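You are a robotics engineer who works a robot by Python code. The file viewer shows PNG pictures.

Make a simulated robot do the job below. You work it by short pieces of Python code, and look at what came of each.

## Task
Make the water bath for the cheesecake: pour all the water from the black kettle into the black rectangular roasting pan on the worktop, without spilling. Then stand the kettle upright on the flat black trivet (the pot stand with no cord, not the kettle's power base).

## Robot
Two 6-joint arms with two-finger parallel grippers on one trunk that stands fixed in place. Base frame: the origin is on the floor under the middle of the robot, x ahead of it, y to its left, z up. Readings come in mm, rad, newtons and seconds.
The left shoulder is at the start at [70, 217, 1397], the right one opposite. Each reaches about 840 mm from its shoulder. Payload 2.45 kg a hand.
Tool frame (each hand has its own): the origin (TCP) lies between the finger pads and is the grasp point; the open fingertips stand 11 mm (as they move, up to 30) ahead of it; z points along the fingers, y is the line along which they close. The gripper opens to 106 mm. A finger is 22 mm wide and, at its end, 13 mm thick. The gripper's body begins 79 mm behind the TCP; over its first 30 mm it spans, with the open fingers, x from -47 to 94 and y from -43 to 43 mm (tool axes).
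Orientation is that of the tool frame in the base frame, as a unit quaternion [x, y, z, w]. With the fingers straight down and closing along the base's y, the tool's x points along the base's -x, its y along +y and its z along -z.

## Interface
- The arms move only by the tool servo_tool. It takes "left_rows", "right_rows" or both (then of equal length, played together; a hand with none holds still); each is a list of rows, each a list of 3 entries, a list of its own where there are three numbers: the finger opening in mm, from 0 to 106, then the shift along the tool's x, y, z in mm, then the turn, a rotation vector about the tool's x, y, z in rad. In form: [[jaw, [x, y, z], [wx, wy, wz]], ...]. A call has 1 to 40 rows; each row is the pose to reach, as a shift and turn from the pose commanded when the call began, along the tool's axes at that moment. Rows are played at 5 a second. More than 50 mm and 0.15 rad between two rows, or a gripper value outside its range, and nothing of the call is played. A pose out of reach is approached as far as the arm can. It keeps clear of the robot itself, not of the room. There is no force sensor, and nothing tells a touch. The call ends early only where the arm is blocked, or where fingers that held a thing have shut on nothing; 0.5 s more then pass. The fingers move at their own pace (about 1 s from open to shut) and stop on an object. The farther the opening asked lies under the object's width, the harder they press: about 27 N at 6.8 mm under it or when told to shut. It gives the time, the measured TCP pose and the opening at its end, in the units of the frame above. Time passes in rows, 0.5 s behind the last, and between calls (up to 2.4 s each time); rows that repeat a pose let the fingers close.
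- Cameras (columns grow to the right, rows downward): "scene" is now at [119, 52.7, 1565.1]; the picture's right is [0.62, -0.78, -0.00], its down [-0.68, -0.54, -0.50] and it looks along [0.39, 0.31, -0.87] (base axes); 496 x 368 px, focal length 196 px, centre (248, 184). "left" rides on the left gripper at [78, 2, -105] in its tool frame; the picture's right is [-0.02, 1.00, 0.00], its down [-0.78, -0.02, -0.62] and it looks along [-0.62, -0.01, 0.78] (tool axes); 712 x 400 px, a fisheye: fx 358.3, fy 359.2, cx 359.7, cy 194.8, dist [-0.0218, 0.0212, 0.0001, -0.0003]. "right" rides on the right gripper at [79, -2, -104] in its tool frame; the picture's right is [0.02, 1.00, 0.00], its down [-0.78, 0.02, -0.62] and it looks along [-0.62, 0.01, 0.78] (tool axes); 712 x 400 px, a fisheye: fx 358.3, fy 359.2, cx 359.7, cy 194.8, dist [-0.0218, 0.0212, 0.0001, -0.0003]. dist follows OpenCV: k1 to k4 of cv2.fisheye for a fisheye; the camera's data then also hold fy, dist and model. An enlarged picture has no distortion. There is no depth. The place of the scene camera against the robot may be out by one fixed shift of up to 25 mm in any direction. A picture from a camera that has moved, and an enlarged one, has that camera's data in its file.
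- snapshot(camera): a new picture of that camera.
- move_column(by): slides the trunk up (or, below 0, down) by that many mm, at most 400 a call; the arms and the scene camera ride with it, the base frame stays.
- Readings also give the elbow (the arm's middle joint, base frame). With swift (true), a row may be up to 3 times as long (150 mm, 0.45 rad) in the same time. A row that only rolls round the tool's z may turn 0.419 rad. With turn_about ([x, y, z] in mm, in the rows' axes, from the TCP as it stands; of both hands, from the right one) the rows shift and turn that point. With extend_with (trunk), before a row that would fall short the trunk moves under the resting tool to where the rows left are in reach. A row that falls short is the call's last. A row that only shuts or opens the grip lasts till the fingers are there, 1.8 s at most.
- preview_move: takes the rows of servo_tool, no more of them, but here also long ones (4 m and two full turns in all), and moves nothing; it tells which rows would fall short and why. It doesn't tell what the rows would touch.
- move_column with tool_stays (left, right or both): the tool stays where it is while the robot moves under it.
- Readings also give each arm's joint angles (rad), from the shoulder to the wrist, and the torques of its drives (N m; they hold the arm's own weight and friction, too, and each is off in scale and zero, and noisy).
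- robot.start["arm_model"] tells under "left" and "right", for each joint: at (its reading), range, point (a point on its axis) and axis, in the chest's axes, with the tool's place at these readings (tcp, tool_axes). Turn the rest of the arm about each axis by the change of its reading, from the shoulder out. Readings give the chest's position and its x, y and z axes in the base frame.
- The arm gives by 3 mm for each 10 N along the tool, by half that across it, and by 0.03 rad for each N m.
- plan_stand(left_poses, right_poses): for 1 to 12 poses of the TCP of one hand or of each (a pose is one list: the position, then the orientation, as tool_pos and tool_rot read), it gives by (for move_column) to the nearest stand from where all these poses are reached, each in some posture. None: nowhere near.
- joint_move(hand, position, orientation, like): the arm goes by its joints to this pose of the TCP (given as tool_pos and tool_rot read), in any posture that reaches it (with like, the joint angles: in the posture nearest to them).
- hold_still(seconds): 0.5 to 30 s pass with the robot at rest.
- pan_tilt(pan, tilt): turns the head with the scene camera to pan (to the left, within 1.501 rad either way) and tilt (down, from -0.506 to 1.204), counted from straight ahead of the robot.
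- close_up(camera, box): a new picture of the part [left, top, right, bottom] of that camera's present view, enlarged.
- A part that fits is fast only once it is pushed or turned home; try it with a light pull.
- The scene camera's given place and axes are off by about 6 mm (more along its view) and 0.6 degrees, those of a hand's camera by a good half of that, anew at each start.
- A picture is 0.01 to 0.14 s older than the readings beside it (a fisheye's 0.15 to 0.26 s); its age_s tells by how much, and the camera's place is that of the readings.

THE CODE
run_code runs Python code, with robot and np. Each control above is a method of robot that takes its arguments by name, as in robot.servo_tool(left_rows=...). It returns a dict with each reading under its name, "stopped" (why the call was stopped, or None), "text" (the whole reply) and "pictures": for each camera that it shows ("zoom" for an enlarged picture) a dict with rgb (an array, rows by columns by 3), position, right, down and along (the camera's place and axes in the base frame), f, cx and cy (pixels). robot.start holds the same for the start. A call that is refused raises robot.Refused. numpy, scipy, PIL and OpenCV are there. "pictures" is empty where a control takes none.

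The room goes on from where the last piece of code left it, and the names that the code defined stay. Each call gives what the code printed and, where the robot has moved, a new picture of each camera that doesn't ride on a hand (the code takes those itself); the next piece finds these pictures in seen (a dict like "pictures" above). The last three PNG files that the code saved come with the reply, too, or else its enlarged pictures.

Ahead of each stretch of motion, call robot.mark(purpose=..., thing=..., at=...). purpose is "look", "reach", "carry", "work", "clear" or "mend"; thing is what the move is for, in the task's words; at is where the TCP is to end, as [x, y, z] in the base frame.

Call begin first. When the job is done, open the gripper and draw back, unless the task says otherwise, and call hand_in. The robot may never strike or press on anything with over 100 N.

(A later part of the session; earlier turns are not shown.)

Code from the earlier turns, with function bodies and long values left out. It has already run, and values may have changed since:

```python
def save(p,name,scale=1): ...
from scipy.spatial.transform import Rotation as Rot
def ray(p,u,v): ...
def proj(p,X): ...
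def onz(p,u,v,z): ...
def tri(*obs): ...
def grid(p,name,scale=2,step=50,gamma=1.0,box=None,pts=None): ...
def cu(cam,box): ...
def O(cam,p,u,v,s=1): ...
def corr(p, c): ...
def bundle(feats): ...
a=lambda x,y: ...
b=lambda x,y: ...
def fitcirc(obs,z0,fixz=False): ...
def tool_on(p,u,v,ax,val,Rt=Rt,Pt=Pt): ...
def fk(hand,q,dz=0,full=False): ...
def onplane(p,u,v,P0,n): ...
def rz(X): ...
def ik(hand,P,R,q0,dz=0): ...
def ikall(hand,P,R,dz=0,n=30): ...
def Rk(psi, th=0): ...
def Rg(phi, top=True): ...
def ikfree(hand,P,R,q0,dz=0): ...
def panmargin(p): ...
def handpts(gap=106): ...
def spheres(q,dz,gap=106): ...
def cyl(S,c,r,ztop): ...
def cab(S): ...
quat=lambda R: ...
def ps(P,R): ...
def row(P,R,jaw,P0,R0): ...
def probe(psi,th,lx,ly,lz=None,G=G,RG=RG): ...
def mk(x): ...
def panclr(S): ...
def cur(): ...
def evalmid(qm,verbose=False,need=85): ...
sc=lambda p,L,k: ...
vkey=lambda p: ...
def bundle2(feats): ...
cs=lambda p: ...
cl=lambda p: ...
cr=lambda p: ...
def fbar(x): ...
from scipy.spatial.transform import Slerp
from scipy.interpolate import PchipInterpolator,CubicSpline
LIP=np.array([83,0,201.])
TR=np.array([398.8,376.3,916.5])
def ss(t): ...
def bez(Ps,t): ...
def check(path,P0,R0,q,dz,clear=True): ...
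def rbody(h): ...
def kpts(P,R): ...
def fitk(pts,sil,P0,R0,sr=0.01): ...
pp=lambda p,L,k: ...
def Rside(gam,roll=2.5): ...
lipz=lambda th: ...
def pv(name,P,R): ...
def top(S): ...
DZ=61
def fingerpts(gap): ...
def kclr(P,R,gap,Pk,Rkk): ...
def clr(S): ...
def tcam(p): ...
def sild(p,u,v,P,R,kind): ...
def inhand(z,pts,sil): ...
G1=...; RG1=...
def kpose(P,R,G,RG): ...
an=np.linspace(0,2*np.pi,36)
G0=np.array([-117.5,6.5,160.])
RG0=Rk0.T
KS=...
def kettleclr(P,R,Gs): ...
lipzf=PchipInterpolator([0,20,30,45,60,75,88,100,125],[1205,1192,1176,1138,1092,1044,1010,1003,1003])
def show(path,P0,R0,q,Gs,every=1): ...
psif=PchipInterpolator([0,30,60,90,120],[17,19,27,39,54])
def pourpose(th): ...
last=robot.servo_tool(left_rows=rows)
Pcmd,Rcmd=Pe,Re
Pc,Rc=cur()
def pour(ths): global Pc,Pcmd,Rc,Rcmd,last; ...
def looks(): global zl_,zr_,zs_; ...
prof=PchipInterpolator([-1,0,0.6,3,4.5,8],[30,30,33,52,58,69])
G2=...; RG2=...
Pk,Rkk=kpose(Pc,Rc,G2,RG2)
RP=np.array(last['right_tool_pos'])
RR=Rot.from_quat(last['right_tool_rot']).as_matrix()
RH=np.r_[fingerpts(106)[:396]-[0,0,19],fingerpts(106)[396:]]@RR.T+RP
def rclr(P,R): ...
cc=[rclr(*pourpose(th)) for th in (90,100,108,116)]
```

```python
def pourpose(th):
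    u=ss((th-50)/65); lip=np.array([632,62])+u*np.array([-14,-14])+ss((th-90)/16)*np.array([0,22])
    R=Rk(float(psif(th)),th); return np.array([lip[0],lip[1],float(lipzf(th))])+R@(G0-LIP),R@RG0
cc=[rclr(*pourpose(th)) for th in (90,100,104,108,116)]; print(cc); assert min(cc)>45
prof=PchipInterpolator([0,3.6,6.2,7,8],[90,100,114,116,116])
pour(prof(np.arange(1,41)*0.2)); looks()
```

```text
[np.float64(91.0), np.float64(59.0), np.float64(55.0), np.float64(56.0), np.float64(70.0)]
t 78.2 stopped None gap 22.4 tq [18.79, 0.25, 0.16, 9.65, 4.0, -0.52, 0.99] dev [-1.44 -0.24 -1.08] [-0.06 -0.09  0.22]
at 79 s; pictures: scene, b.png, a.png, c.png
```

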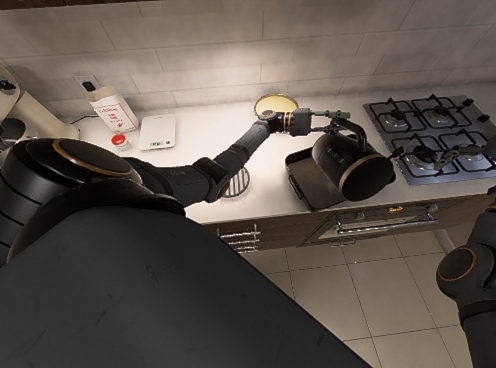

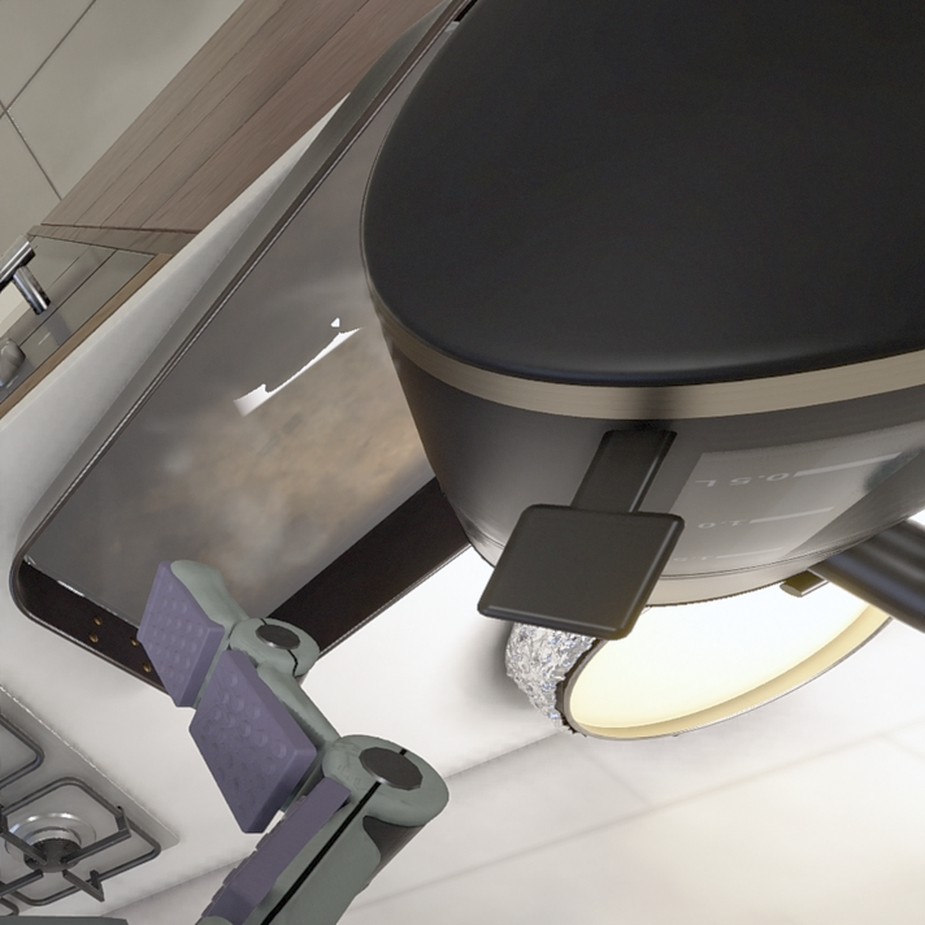

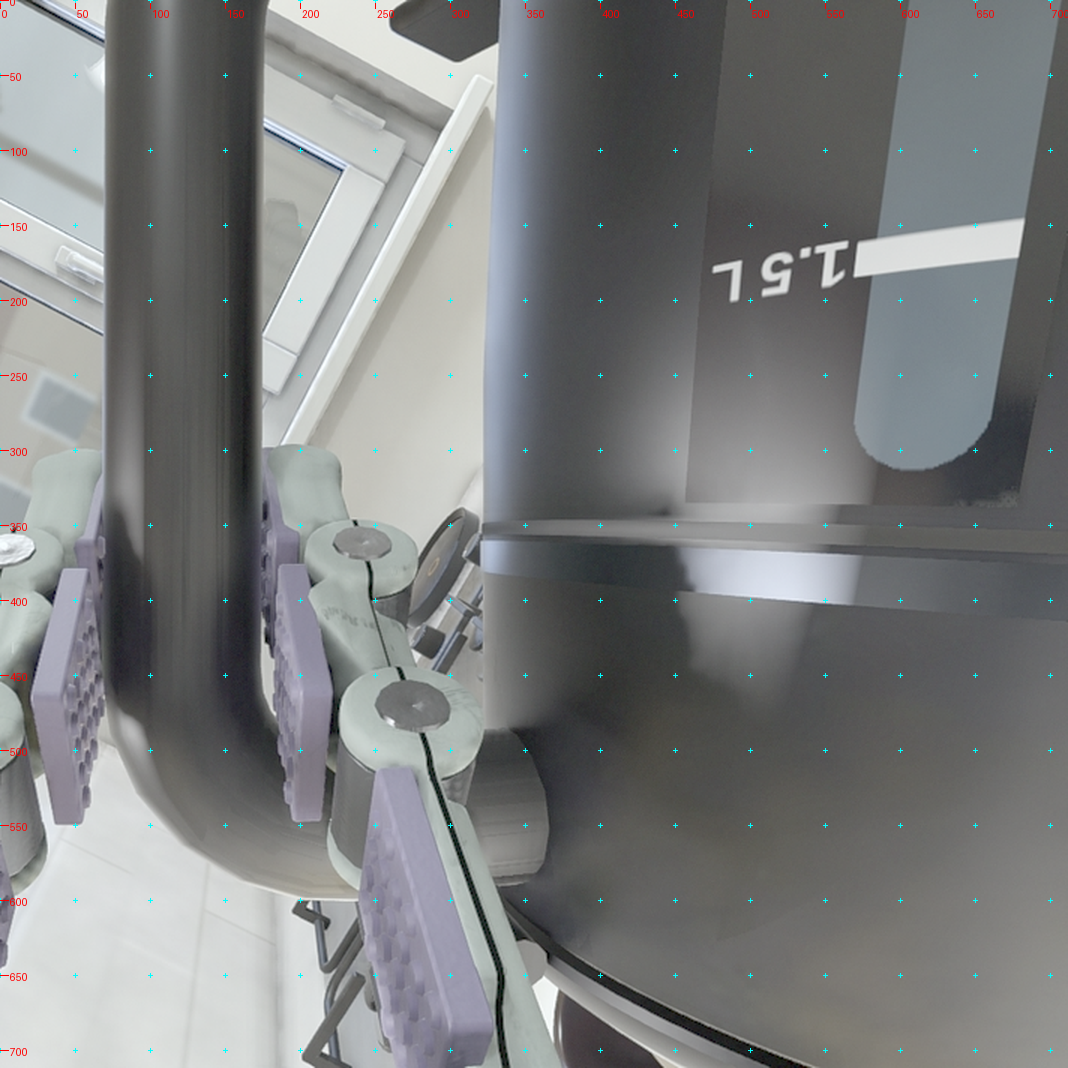

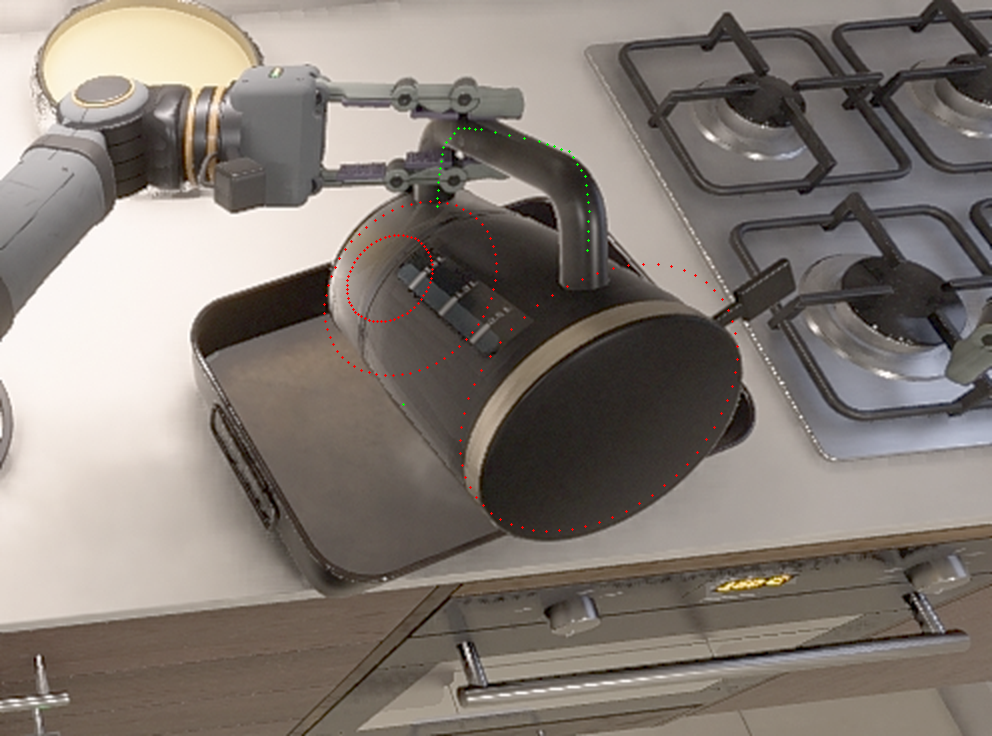

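```python
zr_=cu('right',[400,0,712,260]); grid(cr(zr_),'b.png',1.3,0,0.6)
G2,RG2=inhand(zl_,[(1022,237,'m15a'),(856,260,'m15b'),(685,503,'g2'),(1019,506,'g1'),(526,962,'h1')],{'b':[(496,100),(483,480)],'o':[(105,100),(105,420)],'i':[(263,100),(262,420)]})
P0,R0=Pcmd,Rcmd
PSIT=99
Pt_end=TR+[0,0,30]+Rk(PSIT,-2)@G0
keys=np.array([np.r_[P0,psif(116),116],[553,58,1232,43,76],[488,128,1228,54,36],[440,215,1178,80,9],np.r_[Pt_end,PSIT,-2]])
spl=CubicSpline([0,0.27,0.53,0.79,1],keys,bc_type='natural')
N=36; path=[]
for i in range(1,N+1):
    t=i/N; k=spl(0.35*t+0.65*ss(t)); path.append((k[:3],Rk(k[3],k[4])@RG0,0))
Gs=[(G2,RG2),(G1,RG1)]
q=show(path,P0,R0,np.array(last['left_joint angles']),Gs,2)
print([rclr(P,R) for P,R,j in path[:12]])
rows=[row(P,R,j,P0,R0) for P,R,j in path]
Pfin=TR+Rk(101)@G1; Rfin=Rk(101)@RG1
print(ik('left',Pfin,Rfin,q,DZ))
print(robot.preview_move(left_rows=rows+[row(Pfin,Rfin,0,P0,R0)])['text'])
```

```text
res 0.16 slip yaw,pitch,roll [-2.78 -1.72  0.45] tcp in kettle [-116.75    7.83  162.54]
2 [ 635.  106. 1205.] st 7 0.04 [ 0.53  0.17  0.93  1.98 -1.34  0.21] dq 0.04 e 0 lip [ 627.   68. 1005.] tilt 111 [103. 262. 257.  36.] 218
4 [ 623.   94. 1210.] st 10 0.05 [ 0.49  0.16  1.03  1.91 -1.34  0.21] dq 0.05 e 0 lip [ 625.   71. 1007.] tilt 105 [106. 261. 261.  39.] 210
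6 [ 607.   81. 1216.] st 11 0.06 [ 0.46  0.16  1.14  1.83 -1.36  0.21] dq 0.06 e 0 lip [ 624.   74. 1013.] tilt 99 [111. 262. 266.  44.] 201
8 [ 588.   68. 1222.] st 12 0.07 [ 0.41  0.15  1.27  1.74 -1.38  0.2 ] dq 0.07 e 0 lip [ 625.   80. 1022.] tilt 91 [116. 264. 272.  49.] 192
10 [ 568.   59. 1228.] st 11 0.08 [ 0.37  0.15  1.42  1.64 -1.4   0.17] dq 0.07 e 0 lip [ 628.   92. 1036.] tilt 82 [123. 265. 276.  55.] 180
12 [ 549.   59. 1233.] st 10 0.09 [ 0.31  0.16  1.57  1.55 -1.41  0.14] dq 0.08 e 0 lip [ 633.  113. 1056.] tilt 72 [103. 261. 269.  34.] 171
14 [ 529.   70. 1235.] st 12 0.10 [ 0.24  0.21  1.74  1.47 -1.39  0.09] dq 0.08 e 0 lip [ 635.  148. 1080.] tilt 61 [ 88. 242. 248.  21.] 161
16 [ 511.   90. 1235.] st 14 0.10 [ 0.14  0.31  1.91  1.41 -1.32  0.05] dq 0.09 e 0 lip [ 632.  194. 1108.] tilt 49 [ 82. 205. 231.  15.] 157
18 [ 494.  117. 1231.] st 16 0.10 [ 0.02  0.47  2.08  1.35 -1.17  0.04] dq 0.09 e 0 lip [ 620.  247. 1137.] tilt 38 [ 80. 158. 223.  13.] 164
20 [ 479.  144. 1223.] st 16 0.10 [-0.14  0.68  2.23  1.25 -0.93  0.1 ] dq 0.13 e 0 lip [ 597.  298. 1162.] tilt 29 [ 78. 114. 226.  15.] 183
22 [ 465.  171. 1212.] st 16 0.09 [-0.33  0.94  2.35  1.   -0.66  0.37] dq 0.17 e 0 lip [ 566.  344. 1180.] tilt 20 [ 78.  78. 204.  24.] 208
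24 [ 452.  194. 1198.] st 15 0.08 [-0.49  1.14  2.43  0.49 -0.55  0.87] dq 0.27 e 0 lip [ 531.  381. 1189.] tilt 13 [ 76.  61. 189.  37.] 237
26 [ 442.  212. 1181.] st 13 0.07 [-0.57  1.03  2.47  0.22 -0.66  0.96] dq 0.10 e 0 lip [ 498.  408. 1191.] tilt 8 [ 71.  54. 187.  54.] 256
28 [ 433.  226. 1162.] st 12 0.06 [-0.61  0.75  2.47  0.11 -0.76  0.75] dq 0.14 e 0 lip [ 468.  425. 1186.] tilt 4 [ 62.  45. 193.  52.] 275
30 [ 425.  237. 1143.] st 11 0.05 [-0.64  0.49  2.45  0.01 -0.78  0.56] dq 0.12 e 0 lip [ 444.  436. 1178.] tilt 1 [ 51.  34. 201.  57.] 294
32 [ 419.  244. 1126.] st 9 0.04 [-0.66  0.31  2.42 -0.08 -0.76  0.45] dq 0.08 e 0 lip [ 424.  443. 1168.] tilt 1 [ 40.  23. 199.  70.] 311
34 [ 415.  250. 1112.] st 7 0.03 [-0.67  0.18  2.39 -0.16 -0.73  0.39] dq 0.05 e 0 lip [ 409.  448. 1160.] tilt 3 [ 30.  13. 201.  81.] 324
36 [ 412.  254. 1102.] st 5 0.02 [-0.68  0.11  2.37 -0.22 -0.7   0.37] dq 0.03 e 0 lip [ 398.  450. 1154.] tilt 4 [ 24.   7. 204.  91.] 333
[np.float64(68.0), np.float64(66.0), np.float64(62.0), np.float64(59.0), np.float64(58.0), np.float64(61.0), np.float64(67.0), np.float64(75.0), np.float64(85.0), np.float64(95.0), np.float64(105.0), np.float64(115.0)]
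(array([-0.68,  0.07,  0.  ,  2.26, -0.33, -0.56,  0.35]), np.float64(3.3881316454635625e-05))
every row is in reach
at 79 s; pictures: scene, b.png
```

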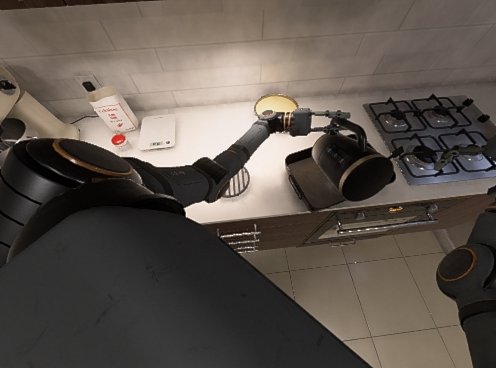

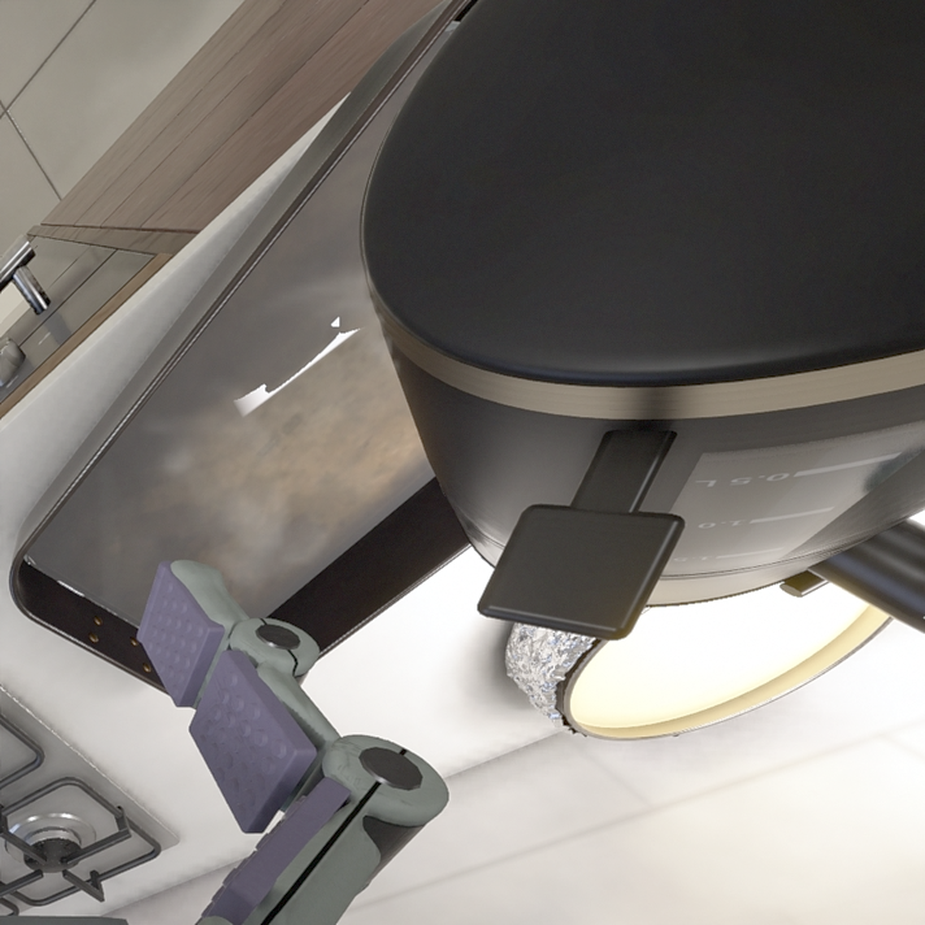

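```python
last=robot.hold_still(seconds=2.5); print(last['left_joint torques'],last['left_finger_gap'])
zr_=cu('right',[400,0,712,260]); grid(cr(zr_),'b.png',1.3,0,0.6)
Pt_end=TR+[0,0,36]+Rk(PSIT,-3)@G0
keys=np.array([np.r_[P0,psif(116),116],[565,58,1242,49,76],[520,112,1246,66,36],[468,200,1195,87,8],np.r_[Pt_end,PSIT,-3]])
spl=CubicSpline([0,0.27,0.52,0.77,1],keys,bc_type='natural')
N=36; path=[]
for i in range(1,N+1):
    t=i/N; k=spl(0.25*t+0.75*ss(t)); path.append((k[:3],Rk(k[3],k[4])@RG0,0))
q=show(path,P0,R0,np.array(last['left_joint angles']),Gs,2)
print([rclr(P,R) for P,R,j in path[:14]])
rows=[row(P,R,j,P0,R0) for P,R,j in path]
print(robot.preview_move(left_rows=rows+[row(Pfin,Rfin,0,P0,R0)])['text'])
```

```text
[19.09, 0.17, 0.31, 9.24, 4.06, -0.54, 0.99] 22.4
2 [ 638.  108. 1205.] st 6 0.03 [ 0.53  0.17  0.92  1.99 -1.33  0.21] dq 0.04 e 0 lip [ 629.   68. 1005.] tilt 111 [103. 263. 256.  36.] 219
4 [ 627.   98. 1211.] st 9 0.05 [ 0.49  0.17  1.03  1.93 -1.32  0.22] dq 0.06 e 0 lip [ 628.   71. 1009.] tilt 107 [107. 263. 259.  40.] 211
6 [ 613.   85. 1218.] st 11 0.06 [ 0.45  0.16  1.15  1.85 -1.32  0.22] dq 0.07 e 0 lip [ 628.   75. 1015.] tilt 100 [113. 265. 263.  46.] 202
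8 [ 597.   72. 1226.] st 11 0.07 [ 0.4   0.15  1.3   1.75 -1.32  0.22] dq 0.07 e 0 lip [ 630.   82. 1026.] tilt 93 [120. 268. 268.  53.] 192
10 [ 580.   62. 1235.] st 11 0.08 [ 0.35  0.15  1.45  1.63 -1.32  0.22] dq 0.08 e 0 lip [ 634.   95. 1042.] tilt 83 [131. 270. 272.  64.] 180
12 [ 563.   58. 1243.] st 9 0.10 [ 0.29  0.15  1.62  1.5  -1.31  0.21] dq 0.09 e 0 lip [ 639.  118. 1064.] tilt 73 [113. 271. 264.  45.] 170
14 [ 549.   65. 1248.] st 9 0.11 [ 0.22  0.17  1.81  1.35 -1.28  0.2 ] dq 0.09 e 0 lip [ 641.  157. 1092.] tilt 61 [101. 261. 244.  34.] 161
16 [ 536.   81. 1250.] st 11 0.12 [ 0.14  0.21  1.99  1.18 -1.24  0.21] dq 0.09 e 0 lip [ 636.  207. 1125.] tilt 49 [ 98. 230. 231.  31.] 164
18 [ 523.  105. 1248.] st 14 0.12 [ 0.04  0.26  2.16  0.98 -1.19  0.23] dq 0.10 e 0 lip [ 619.  261. 1158.] tilt 37 [ 97. 182. 232.  30.] 178
20 [ 510.  132. 1240.] st 16 0.11 [-0.06  0.3   2.29  0.76 -1.16  0.26] dq 0.11 e 0 lip [ 590.  311. 1185.] tilt 26 [ 97. 138. 216.  30.] 201
22 [ 495.  160. 1227.] st 17 0.09 [-0.18  0.3   2.39  0.53 -1.13  0.28] dq 0.11 e 0 lip [ 555.  353. 1204.] tilt 17 [ 97.  98. 188.  37.] 221
24 [ 479.  185. 1209.] st 17 0.08 [-0.29  0.26  2.44  0.33 -1.09  0.27] dq 0.10 e 0 lip [ 519.  384. 1212.] tilt 10 [ 94.  79. 178.  46.] 237
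26 [ 464.  205. 1189.] st 16 0.06 [-0.4   0.2   2.47  0.16 -1.03  0.24] dq 0.08 e 0 lip [ 487.  407. 1210.] tilt 5 [ 86.  69. 180.  56.] 256
28 [ 449.  221. 1167.] st 15 0.04 [-0.49  0.15  2.46  0.04 -0.95  0.23] dq 0.06 e 0 lip [ 460.  421. 1201.] tilt 1 [ 74.  57. 189.  57.] 275
30 [ 436.  232. 1146.] st 13 0.03 [-0.57  0.11  2.44 -0.05 -0.87  0.24] dq 0.04 e 0 lip [ 438.  431. 1189.] tilt 1 [ 60.  43. 192.  60.] 294
32 [ 425.  241. 1129.] st 11 0.02 [-0.62  0.09  2.42 -0.12 -0.79  0.26] dq 0.03 e 0 lip [ 420.  439. 1177.] tilt 3 [ 47.  30. 195.  70.] 310
34 [ 417.  247. 1115.] st 8 0.01 [-0.66  0.07  2.39 -0.18 -0.74  0.29] dq 0.03 e 0 lip [ 407.  444. 1167.] tilt 4 [ 37.  20. 200.  82.] 323
36 [ 412.  251. 1106.] st 5 0.01 [-0.68  0.06  2.38 -0.22 -0.71  0.31] dq 0.02 e 0 lip [ 399.  447. 1161.] tilt 5 [ 31.  14. 204.  91.] 331
[np.float64(69.0), np.float64(67.0), np.float64(64.0), np.float64(60.0), np.float64(56.0), np.float64(55.0), np.float64(57.0), np.float64(60.0), np.float64(66.0), np.float64(72.0), np.float64(79.0), np.float64(87.0), np.float64(95.0), np.float64(107.0)]
every row is in reach
at 81 s; pictures: scene, b.png
```

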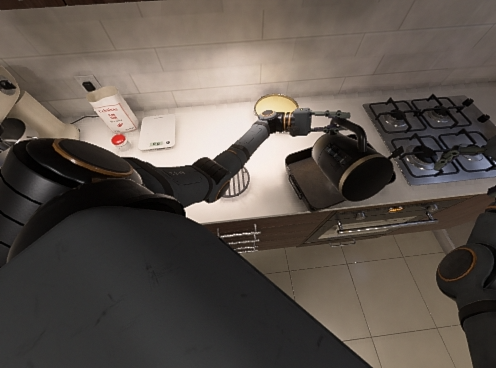

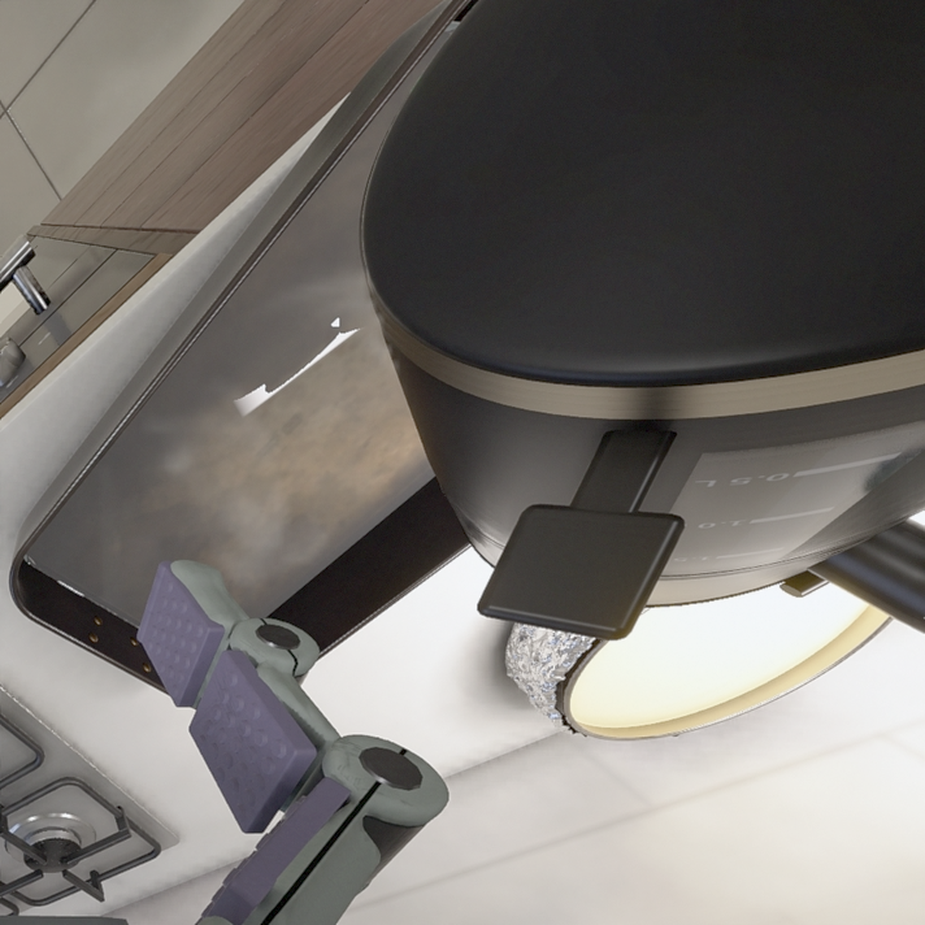

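```python
robot.mark(purpose='carry',thing='black kettle',at=Pfin.tolist())
last=robot.servo_tool(left_rows=rows); print(last['text'])
Pcmd,Rcmd=path[-1][:2]
Pc,Rc=cur(); print('dev',Pc-Pcmd,np.degrees(Rot.from_matrix(Rcmd.T@Rc).as_rotvec()))
TRR=np.stack([88.4*np.cos(an),88.4*np.sin(an),0*an],1)+TR
zl_=cu('left',[290,10,610,320]); grid(cl(zl_),'a.png',1.5,50,0.5)
zw_=cu('left',[330,0,712,90]); grid(cl(zw_),'b.png',1.5,50,0.5,pts=[(TRR,(255,0,0))])
zs_=cu('scene',[170,95,300,225]); grid(cs(zs_),'c.png',2.2,50,0.55,pts=[(TRR,(255,0,0))])
```

```text
time: 90.3
left_tool_pos: [411.3, 250.5, 1104.4]
left_tool_rot: [-0.068, 0.871, 0.038, 0.485]
left_finger_gap: 22.4
left_joint angles: [-0.696, 0.052, 0.0, 2.384, -0.218, -0.695, 0.302]
left_joint torques: [3.16, 1.77, 0.23, 11.69, -1.33, 2.73, -0.61]
left_elbow: [-97.8, 231.8, 1211.0]
right_tool_pos: [641.5, -216.2, 1213.6]
right_tool_rot: [0.0, 1.0, -0.001, -0.002]
right_finger_gap: 106.1
right_joint angles: [0.986, 0.0, 0.0, 1.031, -0.002, -2.018, 0.0]
right_joint torques: [15.67, 0.98, -0.26, 8.53, 0.23, 0.08, -0.02]
right_elbow: [335.0, -213.4, 1316.4]
left joints allow a turn about the tool's z of: [3.316, -2.618]
trunk travel left (down, up): [-932.0, 8.0]
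chest position: [2.9, 0.5, 1459.0]
chest axes: [[1.0, 0.0, -0.0032], [0.0, 1.0, -0.0007], [0.0032, 0.0007, 1.0]]
head pan, tilt: [0.67, 1.047]
dev [-0.75 -0.62 -1.73] [ 0.25 -0.07 -0.2 ]
at 91 s; pictures: scene, a.png, b.png, c.png
```

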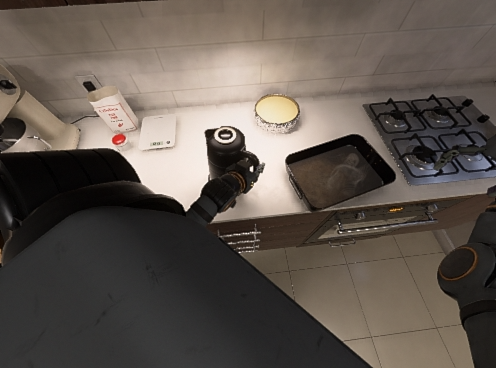

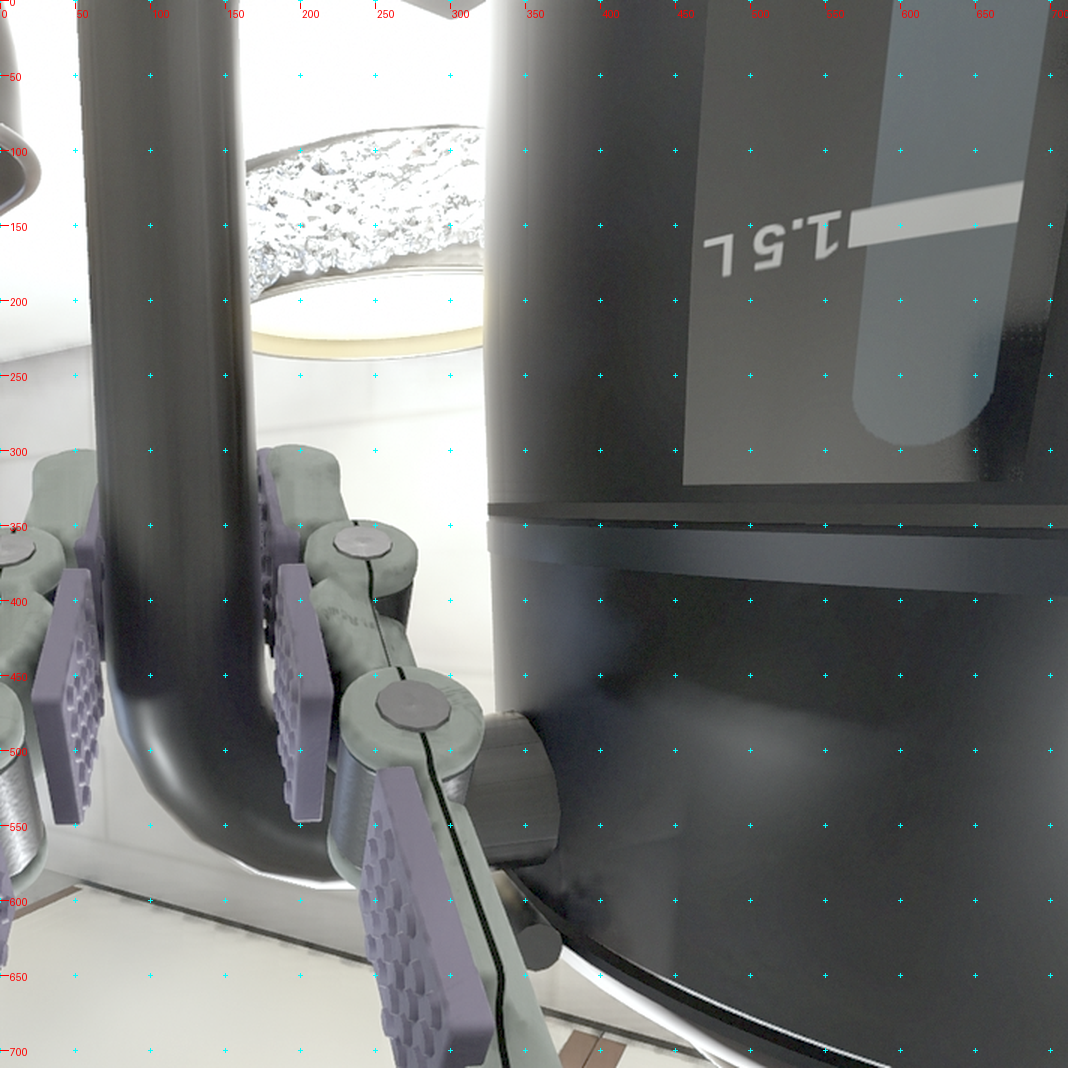

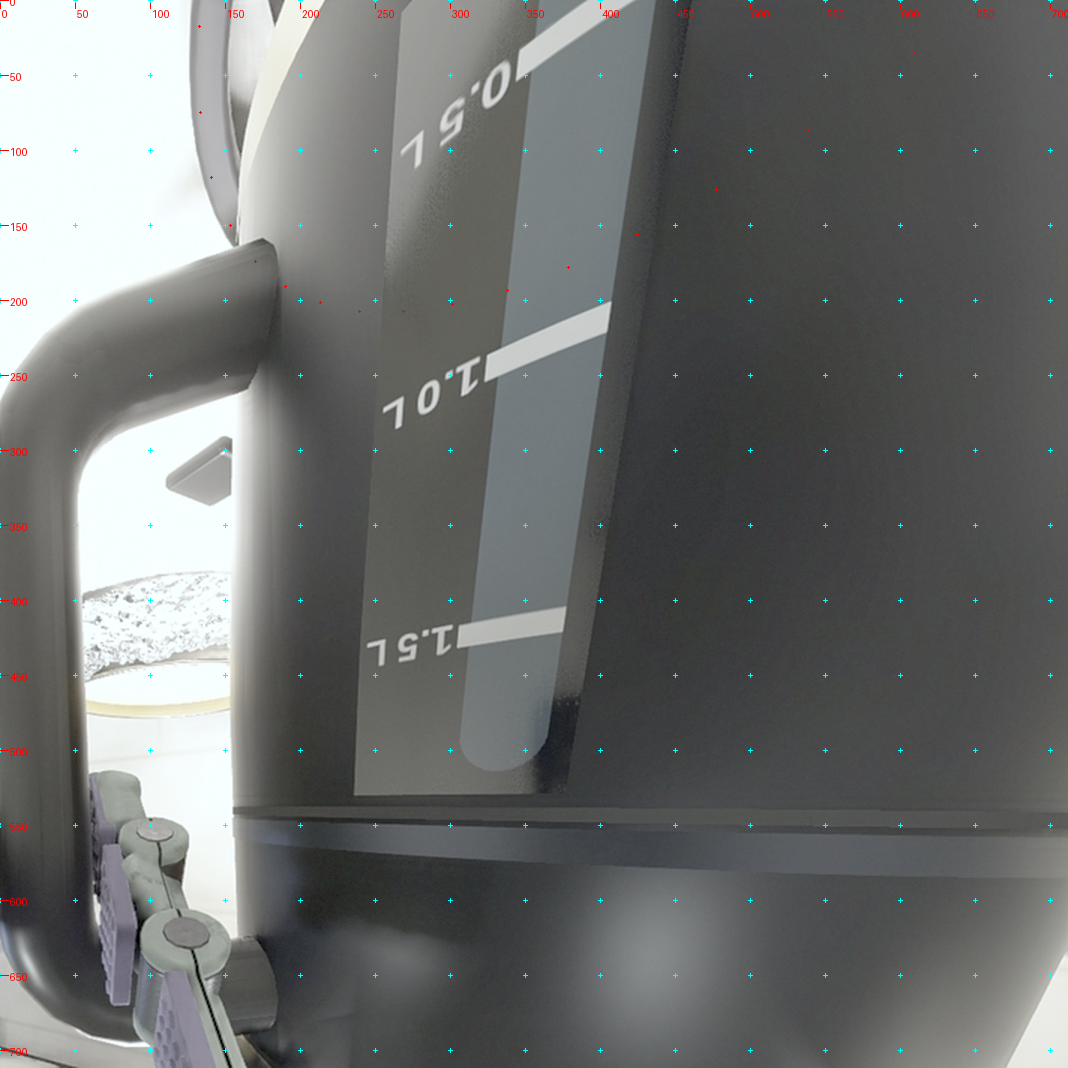

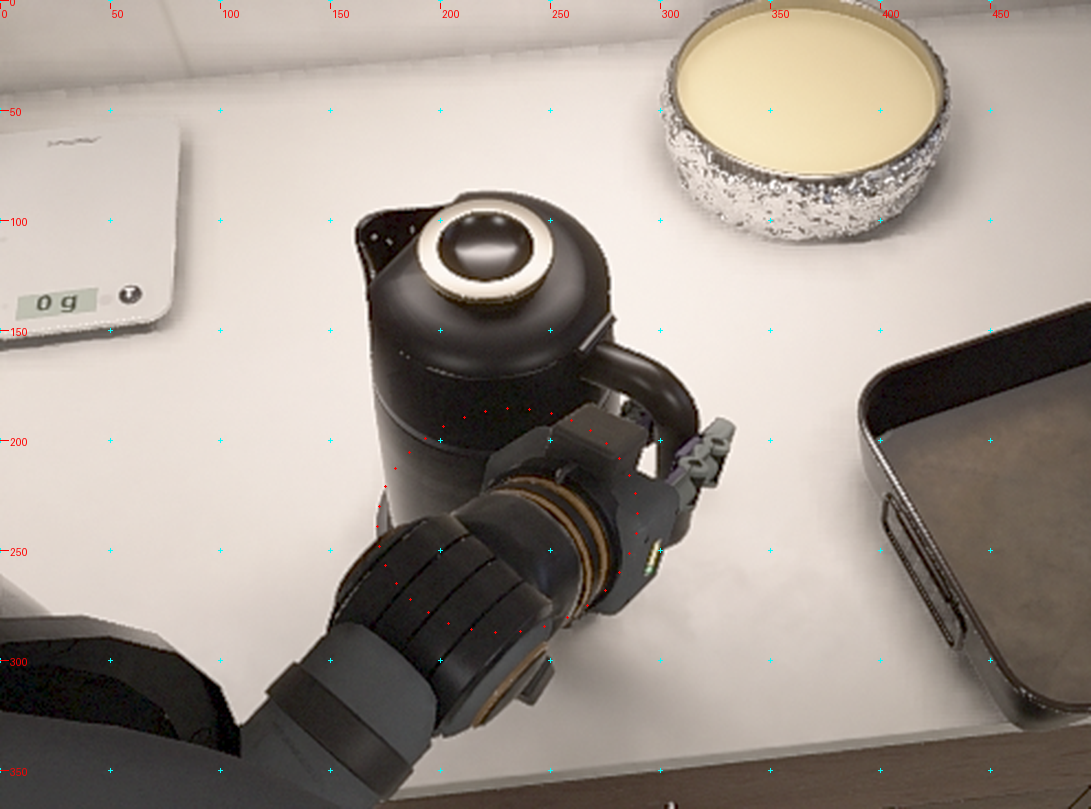

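```python
G3,RG3=inhand(zl_,[(1021,201,'m15a'),(850,230,'m15b'),(683,485,'g2'),(1023,481,'g1'),(539,946,'h1')],{'b':[(487,100),(488,480)],'o':[(80,100),(96,420)],'i':[(241,100),(254,420)]})
Pk,Rkk=kpose(Pc,Rc,G3,RG3); eul=Rot.from_matrix(Rkk).as_euler('ZYX',degrees=True); print(Pk,eul)
print([np.hypot(*(onz(cl(zw_),x/1.5,y/1.5,916.5)[:2]-TR[:2])) for x,y in [(191,20),(192,110),(207,190),(233,243)]])
TRf=TR+[0,-1,0]
Rkf=Rk(eul[0]); Pfin=TRf+Rkf@G3; Rfin=Rkf@RG3; print(Pfin-Pc)
sl=Slerp([0,1],Rot.from_matrix([Rc,Rfin])); N=11; path=[]
for i in range(1,N+1):
    t=i/N; w=ss(t/0.6); P=Pc+(Pfin-Pc)*[w,w,0]; P[2]=Pc[2]+(Pfin[2]-2.5-Pc[2])*(1-(1-ss(t))**1.4)
    path.append((P,sl(w).as_matrix(),0))
q=show(path,Pc,Rc,np.array(last['left_joint angles']),[(G3,RG3)])
rows=[row(P,R,j,Pc,Rc) for P,R,j in path]
def outpath(P0,R0,Rkf):
    out=[(P0,R0,38)]; N=14
    for i in range(1,N+1):
        u=ss(i/N)
        out.append((P0+Rkf@bez([[0,0,0],[0,42,4],[0,78,14],[-18,92,34]],u),R0,38))
    return out
op=outpath(path[-1][0],Rfin,Rkf)
check(op,*path[-1][:2],q,DZ); print([kclr(P,R,j,TRf,Rkf) for P,R,j in op])
print(robot.preview_move(left_rows=rows+[row(P,R,j,Pc,Rc) for P,R,j in op])['text'])
```

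```text
res 0.12 slip yaw,pitch,roll [-0.98  0.97  2.51] tcp in kettle [-116.65    8.04  162.67]
[395.52 370.98 945.11] [97.92 -1.72  2.49]
[np.float64(90.30700252042693), np.float64(90.25293240599083), np.float64(90.33085208417387), np.float64(90.05539170484238)]
[ -4.4    8.15 -25.23]
1 [ 411.  251. 1104.] st 1 0.00 [-0.68  0.07  2.37 -0.22 -0.69  0.33] dq 0.02 e 0 lip [ 393.  449. 1147.] tilt 3 [ 40.  23. 212.  93.] 334
2 [ 410.  252. 1101.] st 3 0.01 [-0.69  0.09  2.36 -0.23 -0.67  0.35] dq 0.03 e 0 lip [ 392.  450. 1144.] tilt 2 [ 38.  21. 211.  93.] 336
3 [ 409.  254. 1098.] st 4 0.01 [-0.7   0.11  2.35 -0.24 -0.65  0.39] dq 0.04 e 0 lip [ 391.  452. 1139.] tilt 2 [ 34.  17. 211.  94.] 340
4 [ 408.  256. 1093.] st 5 0.01 [-0.71  0.13  2.34 -0.25 -0.62  0.44] dq 0.04 e 0 lip [ 389.  454. 1134.] tilt 1 [ 31.  14. 210.  94.] 344
5 [ 408.  257. 1089.] st 5 0.01 [-0.72  0.15  2.32 -0.27 -0.59  0.47] dq 0.04 e 0 lip [ 388.  456. 1128.] tilt 0 [ 26.   9. 209.  94.] 348
6 [ 407.  258. 1085.] st 4 0.01 [-0.72  0.16  2.31 -0.28 -0.57  0.5 ] dq 0.02 e 0 lip [ 388.  457. 1124.] tilt 0 [ 23.   6. 209.  94.] 351
code56:18: RuntimeWarning: invalid value encountered in arccos
  if i%every==every-1 or i==len(path)-1: print(i+1,P.round(),'st %.0f %.2f'%(np.linalg.norm(P-P0),Rot.from_matrix(R0.T@R).magnitude()),qq[IDX],'dq %.2f e %.0f'%(np.abs(qq-q).max(),e),'lip',(Pk+Rk_@LIP).round(),'tilt %.0f'%np.degrees(np.arccos(Rk_[2,2])),kettleclr(P,R,Gs),round(cab(S)))
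7 [ 407.  259. 1082.] st 3 0.00 [-0.72  0.15  2.29 -0.29 -0.56  0.5 ] dq 0.01 e 0 lip [ 387.  458. 1120.] tilt nan [ 19.   2. 209.  95.] 354
8 [ 407.  259. 1079.] st 3 0.00 [-0.72  0.15  2.29 -0.29 -0.55  0.5 ] dq 0.01 e 0 lip [ 387.  458. 1118.] tilt nan [ 17.  -0. 209.  95.] 356
9 [ 407.  259. 1078.] st 2 0.00 [-0.72  0.15  2.28 -0.29 -0.55  0.5 ] dq 0.01 e 0 lip [ 387.  458. 1116.] tilt nan [ 15.  -2. 209.  95.] 357
10 [ 407.  259. 1077.] st 1 0.00 [-0.72  0.15  2.28 -0.29 -0.54  0.5 ] dq 0.00 e 0 lip [ 387.  458. 1115.] tilt nan [ 14.  -3. 209.  95.] 358
11 [ 407.  259. 1077.] st 0 0.00 [-0.72  0.15  2.28 -0.29 -0.54  0.5 ] dq 0.00 e 0 lip [ 387.  458. 1115.] tilt nan [ 14.  -3. 209.  95.] 358
1 [ 407.  259. 1077.] 38 step 0 0.000 [-0.72  0.15  2.28 -0.29 -0.54  0.5 ] dq 0.00 e 0.0 [125. 358.] 1217.0
2 [ 405.  258. 1077.] 38 step 2 0.000 [-0.72  0.15  2.28 -0.29 -0.54  0.5 ] dq 0.01 e 0.0 [126. 359.] 1219.0
3 [ 400.  258. 1077.] 38 step 5 0.000 [-0.74  0.14  2.29 -0.3  -0.53  0.51] dq 0.02 e 0.0 [128. 361.] 1222.0
4 [ 392.  257. 1078.] 38 step 8 0.000 [-0.77  0.14  2.31 -0.31 -0.52  0.52] dq 0.03 e 0.0 [131. 364.] 1227.0
5 [ 383.  255. 1080.] 38 step 10 0.000 [-0.81  0.13  2.33 -0.33 -0.5   0.52] dq 0.04 e 0.0 [132. 367.] 1234.0
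6 [ 372.  253. 1082.] 38 step 11 0.000 [-0.85  0.12  2.35 -0.35 -0.48  0.53] dq 0.04 e 0.0 [134. 370.] 1242.0
7 [ 362.  251. 1084.] 38 step 11 0.000 [-0.9   0.1   2.37 -0.36 -0.46  0.53] dq 0.04 e 0.0 [137. 374.] 1251.0
8 [ 351.  249. 1088.] 38 step 11 0.000 [-0.94  0.08  2.4  -0.37 -0.44  0.51] dq 0.04 e 0.0 [140. 377.] 1260.0
9 [ 342.  246. 1091.] 38 step 11 0.000 [-0.98  0.04  2.42 -0.35 -0.41  0.47] dq 0.04 e 0.0 [145. 379.] 1269.0
10 [ 334.  242. 1096.] 38 step 10 0.000 [-1.02 -0.    2.45 -0.32 -0.39  0.4 ] dq 0.07 e 0.0 [150. 381.] 1278.0
11 [ 328.  238. 1100.] 38 step 8 0.000 [-1.05 -0.06  2.47 -0.25 -0.36  0.28] dq 0.11 e 0.0 [156. 383.] 1286.0
12 [ 323.  235. 1104.] 38 step 7 0.000 [-1.08 -0.13  2.48 -0.15 -0.35  0.14] dq 0.15 e 0.0 [161. 383.] 1293.0
13 [ 320.  231. 1107.] 38 step 6 0.000 [-1.09 -0.19  2.5  -0.04 -0.34 -0.02] dq 0.16 e 0.0 [166. 383.] 1298.0
14 [ 319.  229. 1110.] 38 step 4 0.000 [-1.11 -0.24  2.51  0.05 -0.34 -0.15] dq 0.13 e 0.0 [169. 383.] 1303.0
15 [ 318.  228. 1111.] 38 step 1 0.000 [-1.11 -0.26  2.51  0.09 -0.34 -0.19] dq 0.05 e 0.0 [170. 383.] 1304.0
[(np.float64(4.4), np.float64(10.5)), (np.float64(5.0), np.float64(10.6)), (np.float64(6.5), np.float64(11.1)), (np.float64(6.7), np.float64(12.6)), (np.float64(7.5), np.float64(15.5)), (np.float64(10.7), np.float64(20.0)), (np.float64(17.5), np.float64(22.9)), (np.float64(25.7), np.float64(27.5)), (np.float64(33.4), np.float64(33.3)), (np.float64(40.5), np.float64(39.5)), (np.float64(46.6), np.float64(45.7)), (np.float64(51.5), np.float64(51.2)), (np.float64(54.9), np.float64(55.7)), (np.float64(56.9), np.float64(58.6)), (np.float64(57.6), np.float64(59.6))]
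left hand would fall short: row 25, 26 (row 25: the arm would meet the robot's body; short by 4.0 mm and 0.0 rad; no clear posture reaches the last pose from here; it does with the tool turned by [0.035, -0.262, 0.0] rad about the base axes; with extend_with the robot looks for a place from which the rows are in reach)
at 91 s; pictures: scene
```

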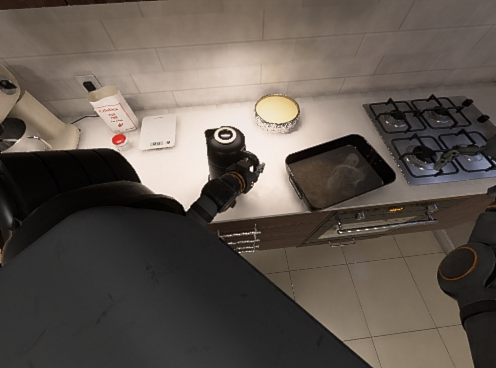

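```python
robot.mark(purpose='carry',thing='black kettle',at=Pfin.tolist())
last=robot.servo_tool(left_rows=rows); print(last['text'])
Pcmd,Rcmd=path[-1][:2]
Pc,Rc=cur(); print('dev',Pc-Pcmd,np.degrees(Rot.from_matrix(Rcmd.T@Rc).as_rotvec()))
zl_=cu('left',[290,10,610,320]); grid(cl(zl_),'a.png',1.5,50,0.5)
zw_=cu('left',[300,0,712,30]); grid(cl(zw_),'b.png',1.5,50,0.7,pts=[(TRR,(255,0,0))])
zr_=cu('right',[560,0,712,20]); grid(cr(zr_),'c.png',1.3,0,0.7,pts=[(TRR,(255,0,0))])
```

```text
time: 93.2
left_tool_pos: [406.3, 258.8, 1078.9]
left_tool_rot: [-0.07, 0.86, 0.032, 0.504]
left_finger_gap: 22.4
left_joint angles: [-0.731, 0.136, 0.0, 2.293, -0.304, -0.541, 0.485]
left_joint torques: [1.25, 1.91, 0.03, 9.21, -1.23, 1.67, -0.53]
left_elbow: [-107.1, 253.9, 1219.4]
right_tool_pos: [641.0, -216.7, 1213.7]
right_tool_rot: [0.0, 1.0, -0.001, -0.001]
right_finger_gap: 106.1
right_joint angles: [0.988, 0.0, 0.0, 1.028, -0.002, -2.016, 0.0]
right_joint torques: [17.26, 0.6, 0.68, 8.05, -0.01, 0.26, -0.09]
right_elbow: [336.1, -214.6, 1320.0]
left joints allow a turn about the tool's z of: [3.491, -2.443]
trunk travel left (down, up): [-932.0, 8.0]
chest position: [4.4, 1.8, 1459.9]
chest axes: [[1.0, 0.0, -0.0026], [0.0, 1.0, -0.0004], [0.0026, 0.0004, 1.0]]
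head pan, tilt: [0.67, 1.047]
dev [-0.6   0.15  2.23] [-0.36  0.01  0.79]
at 93 s; pictures: scene, a.png, b.png, c.png
```

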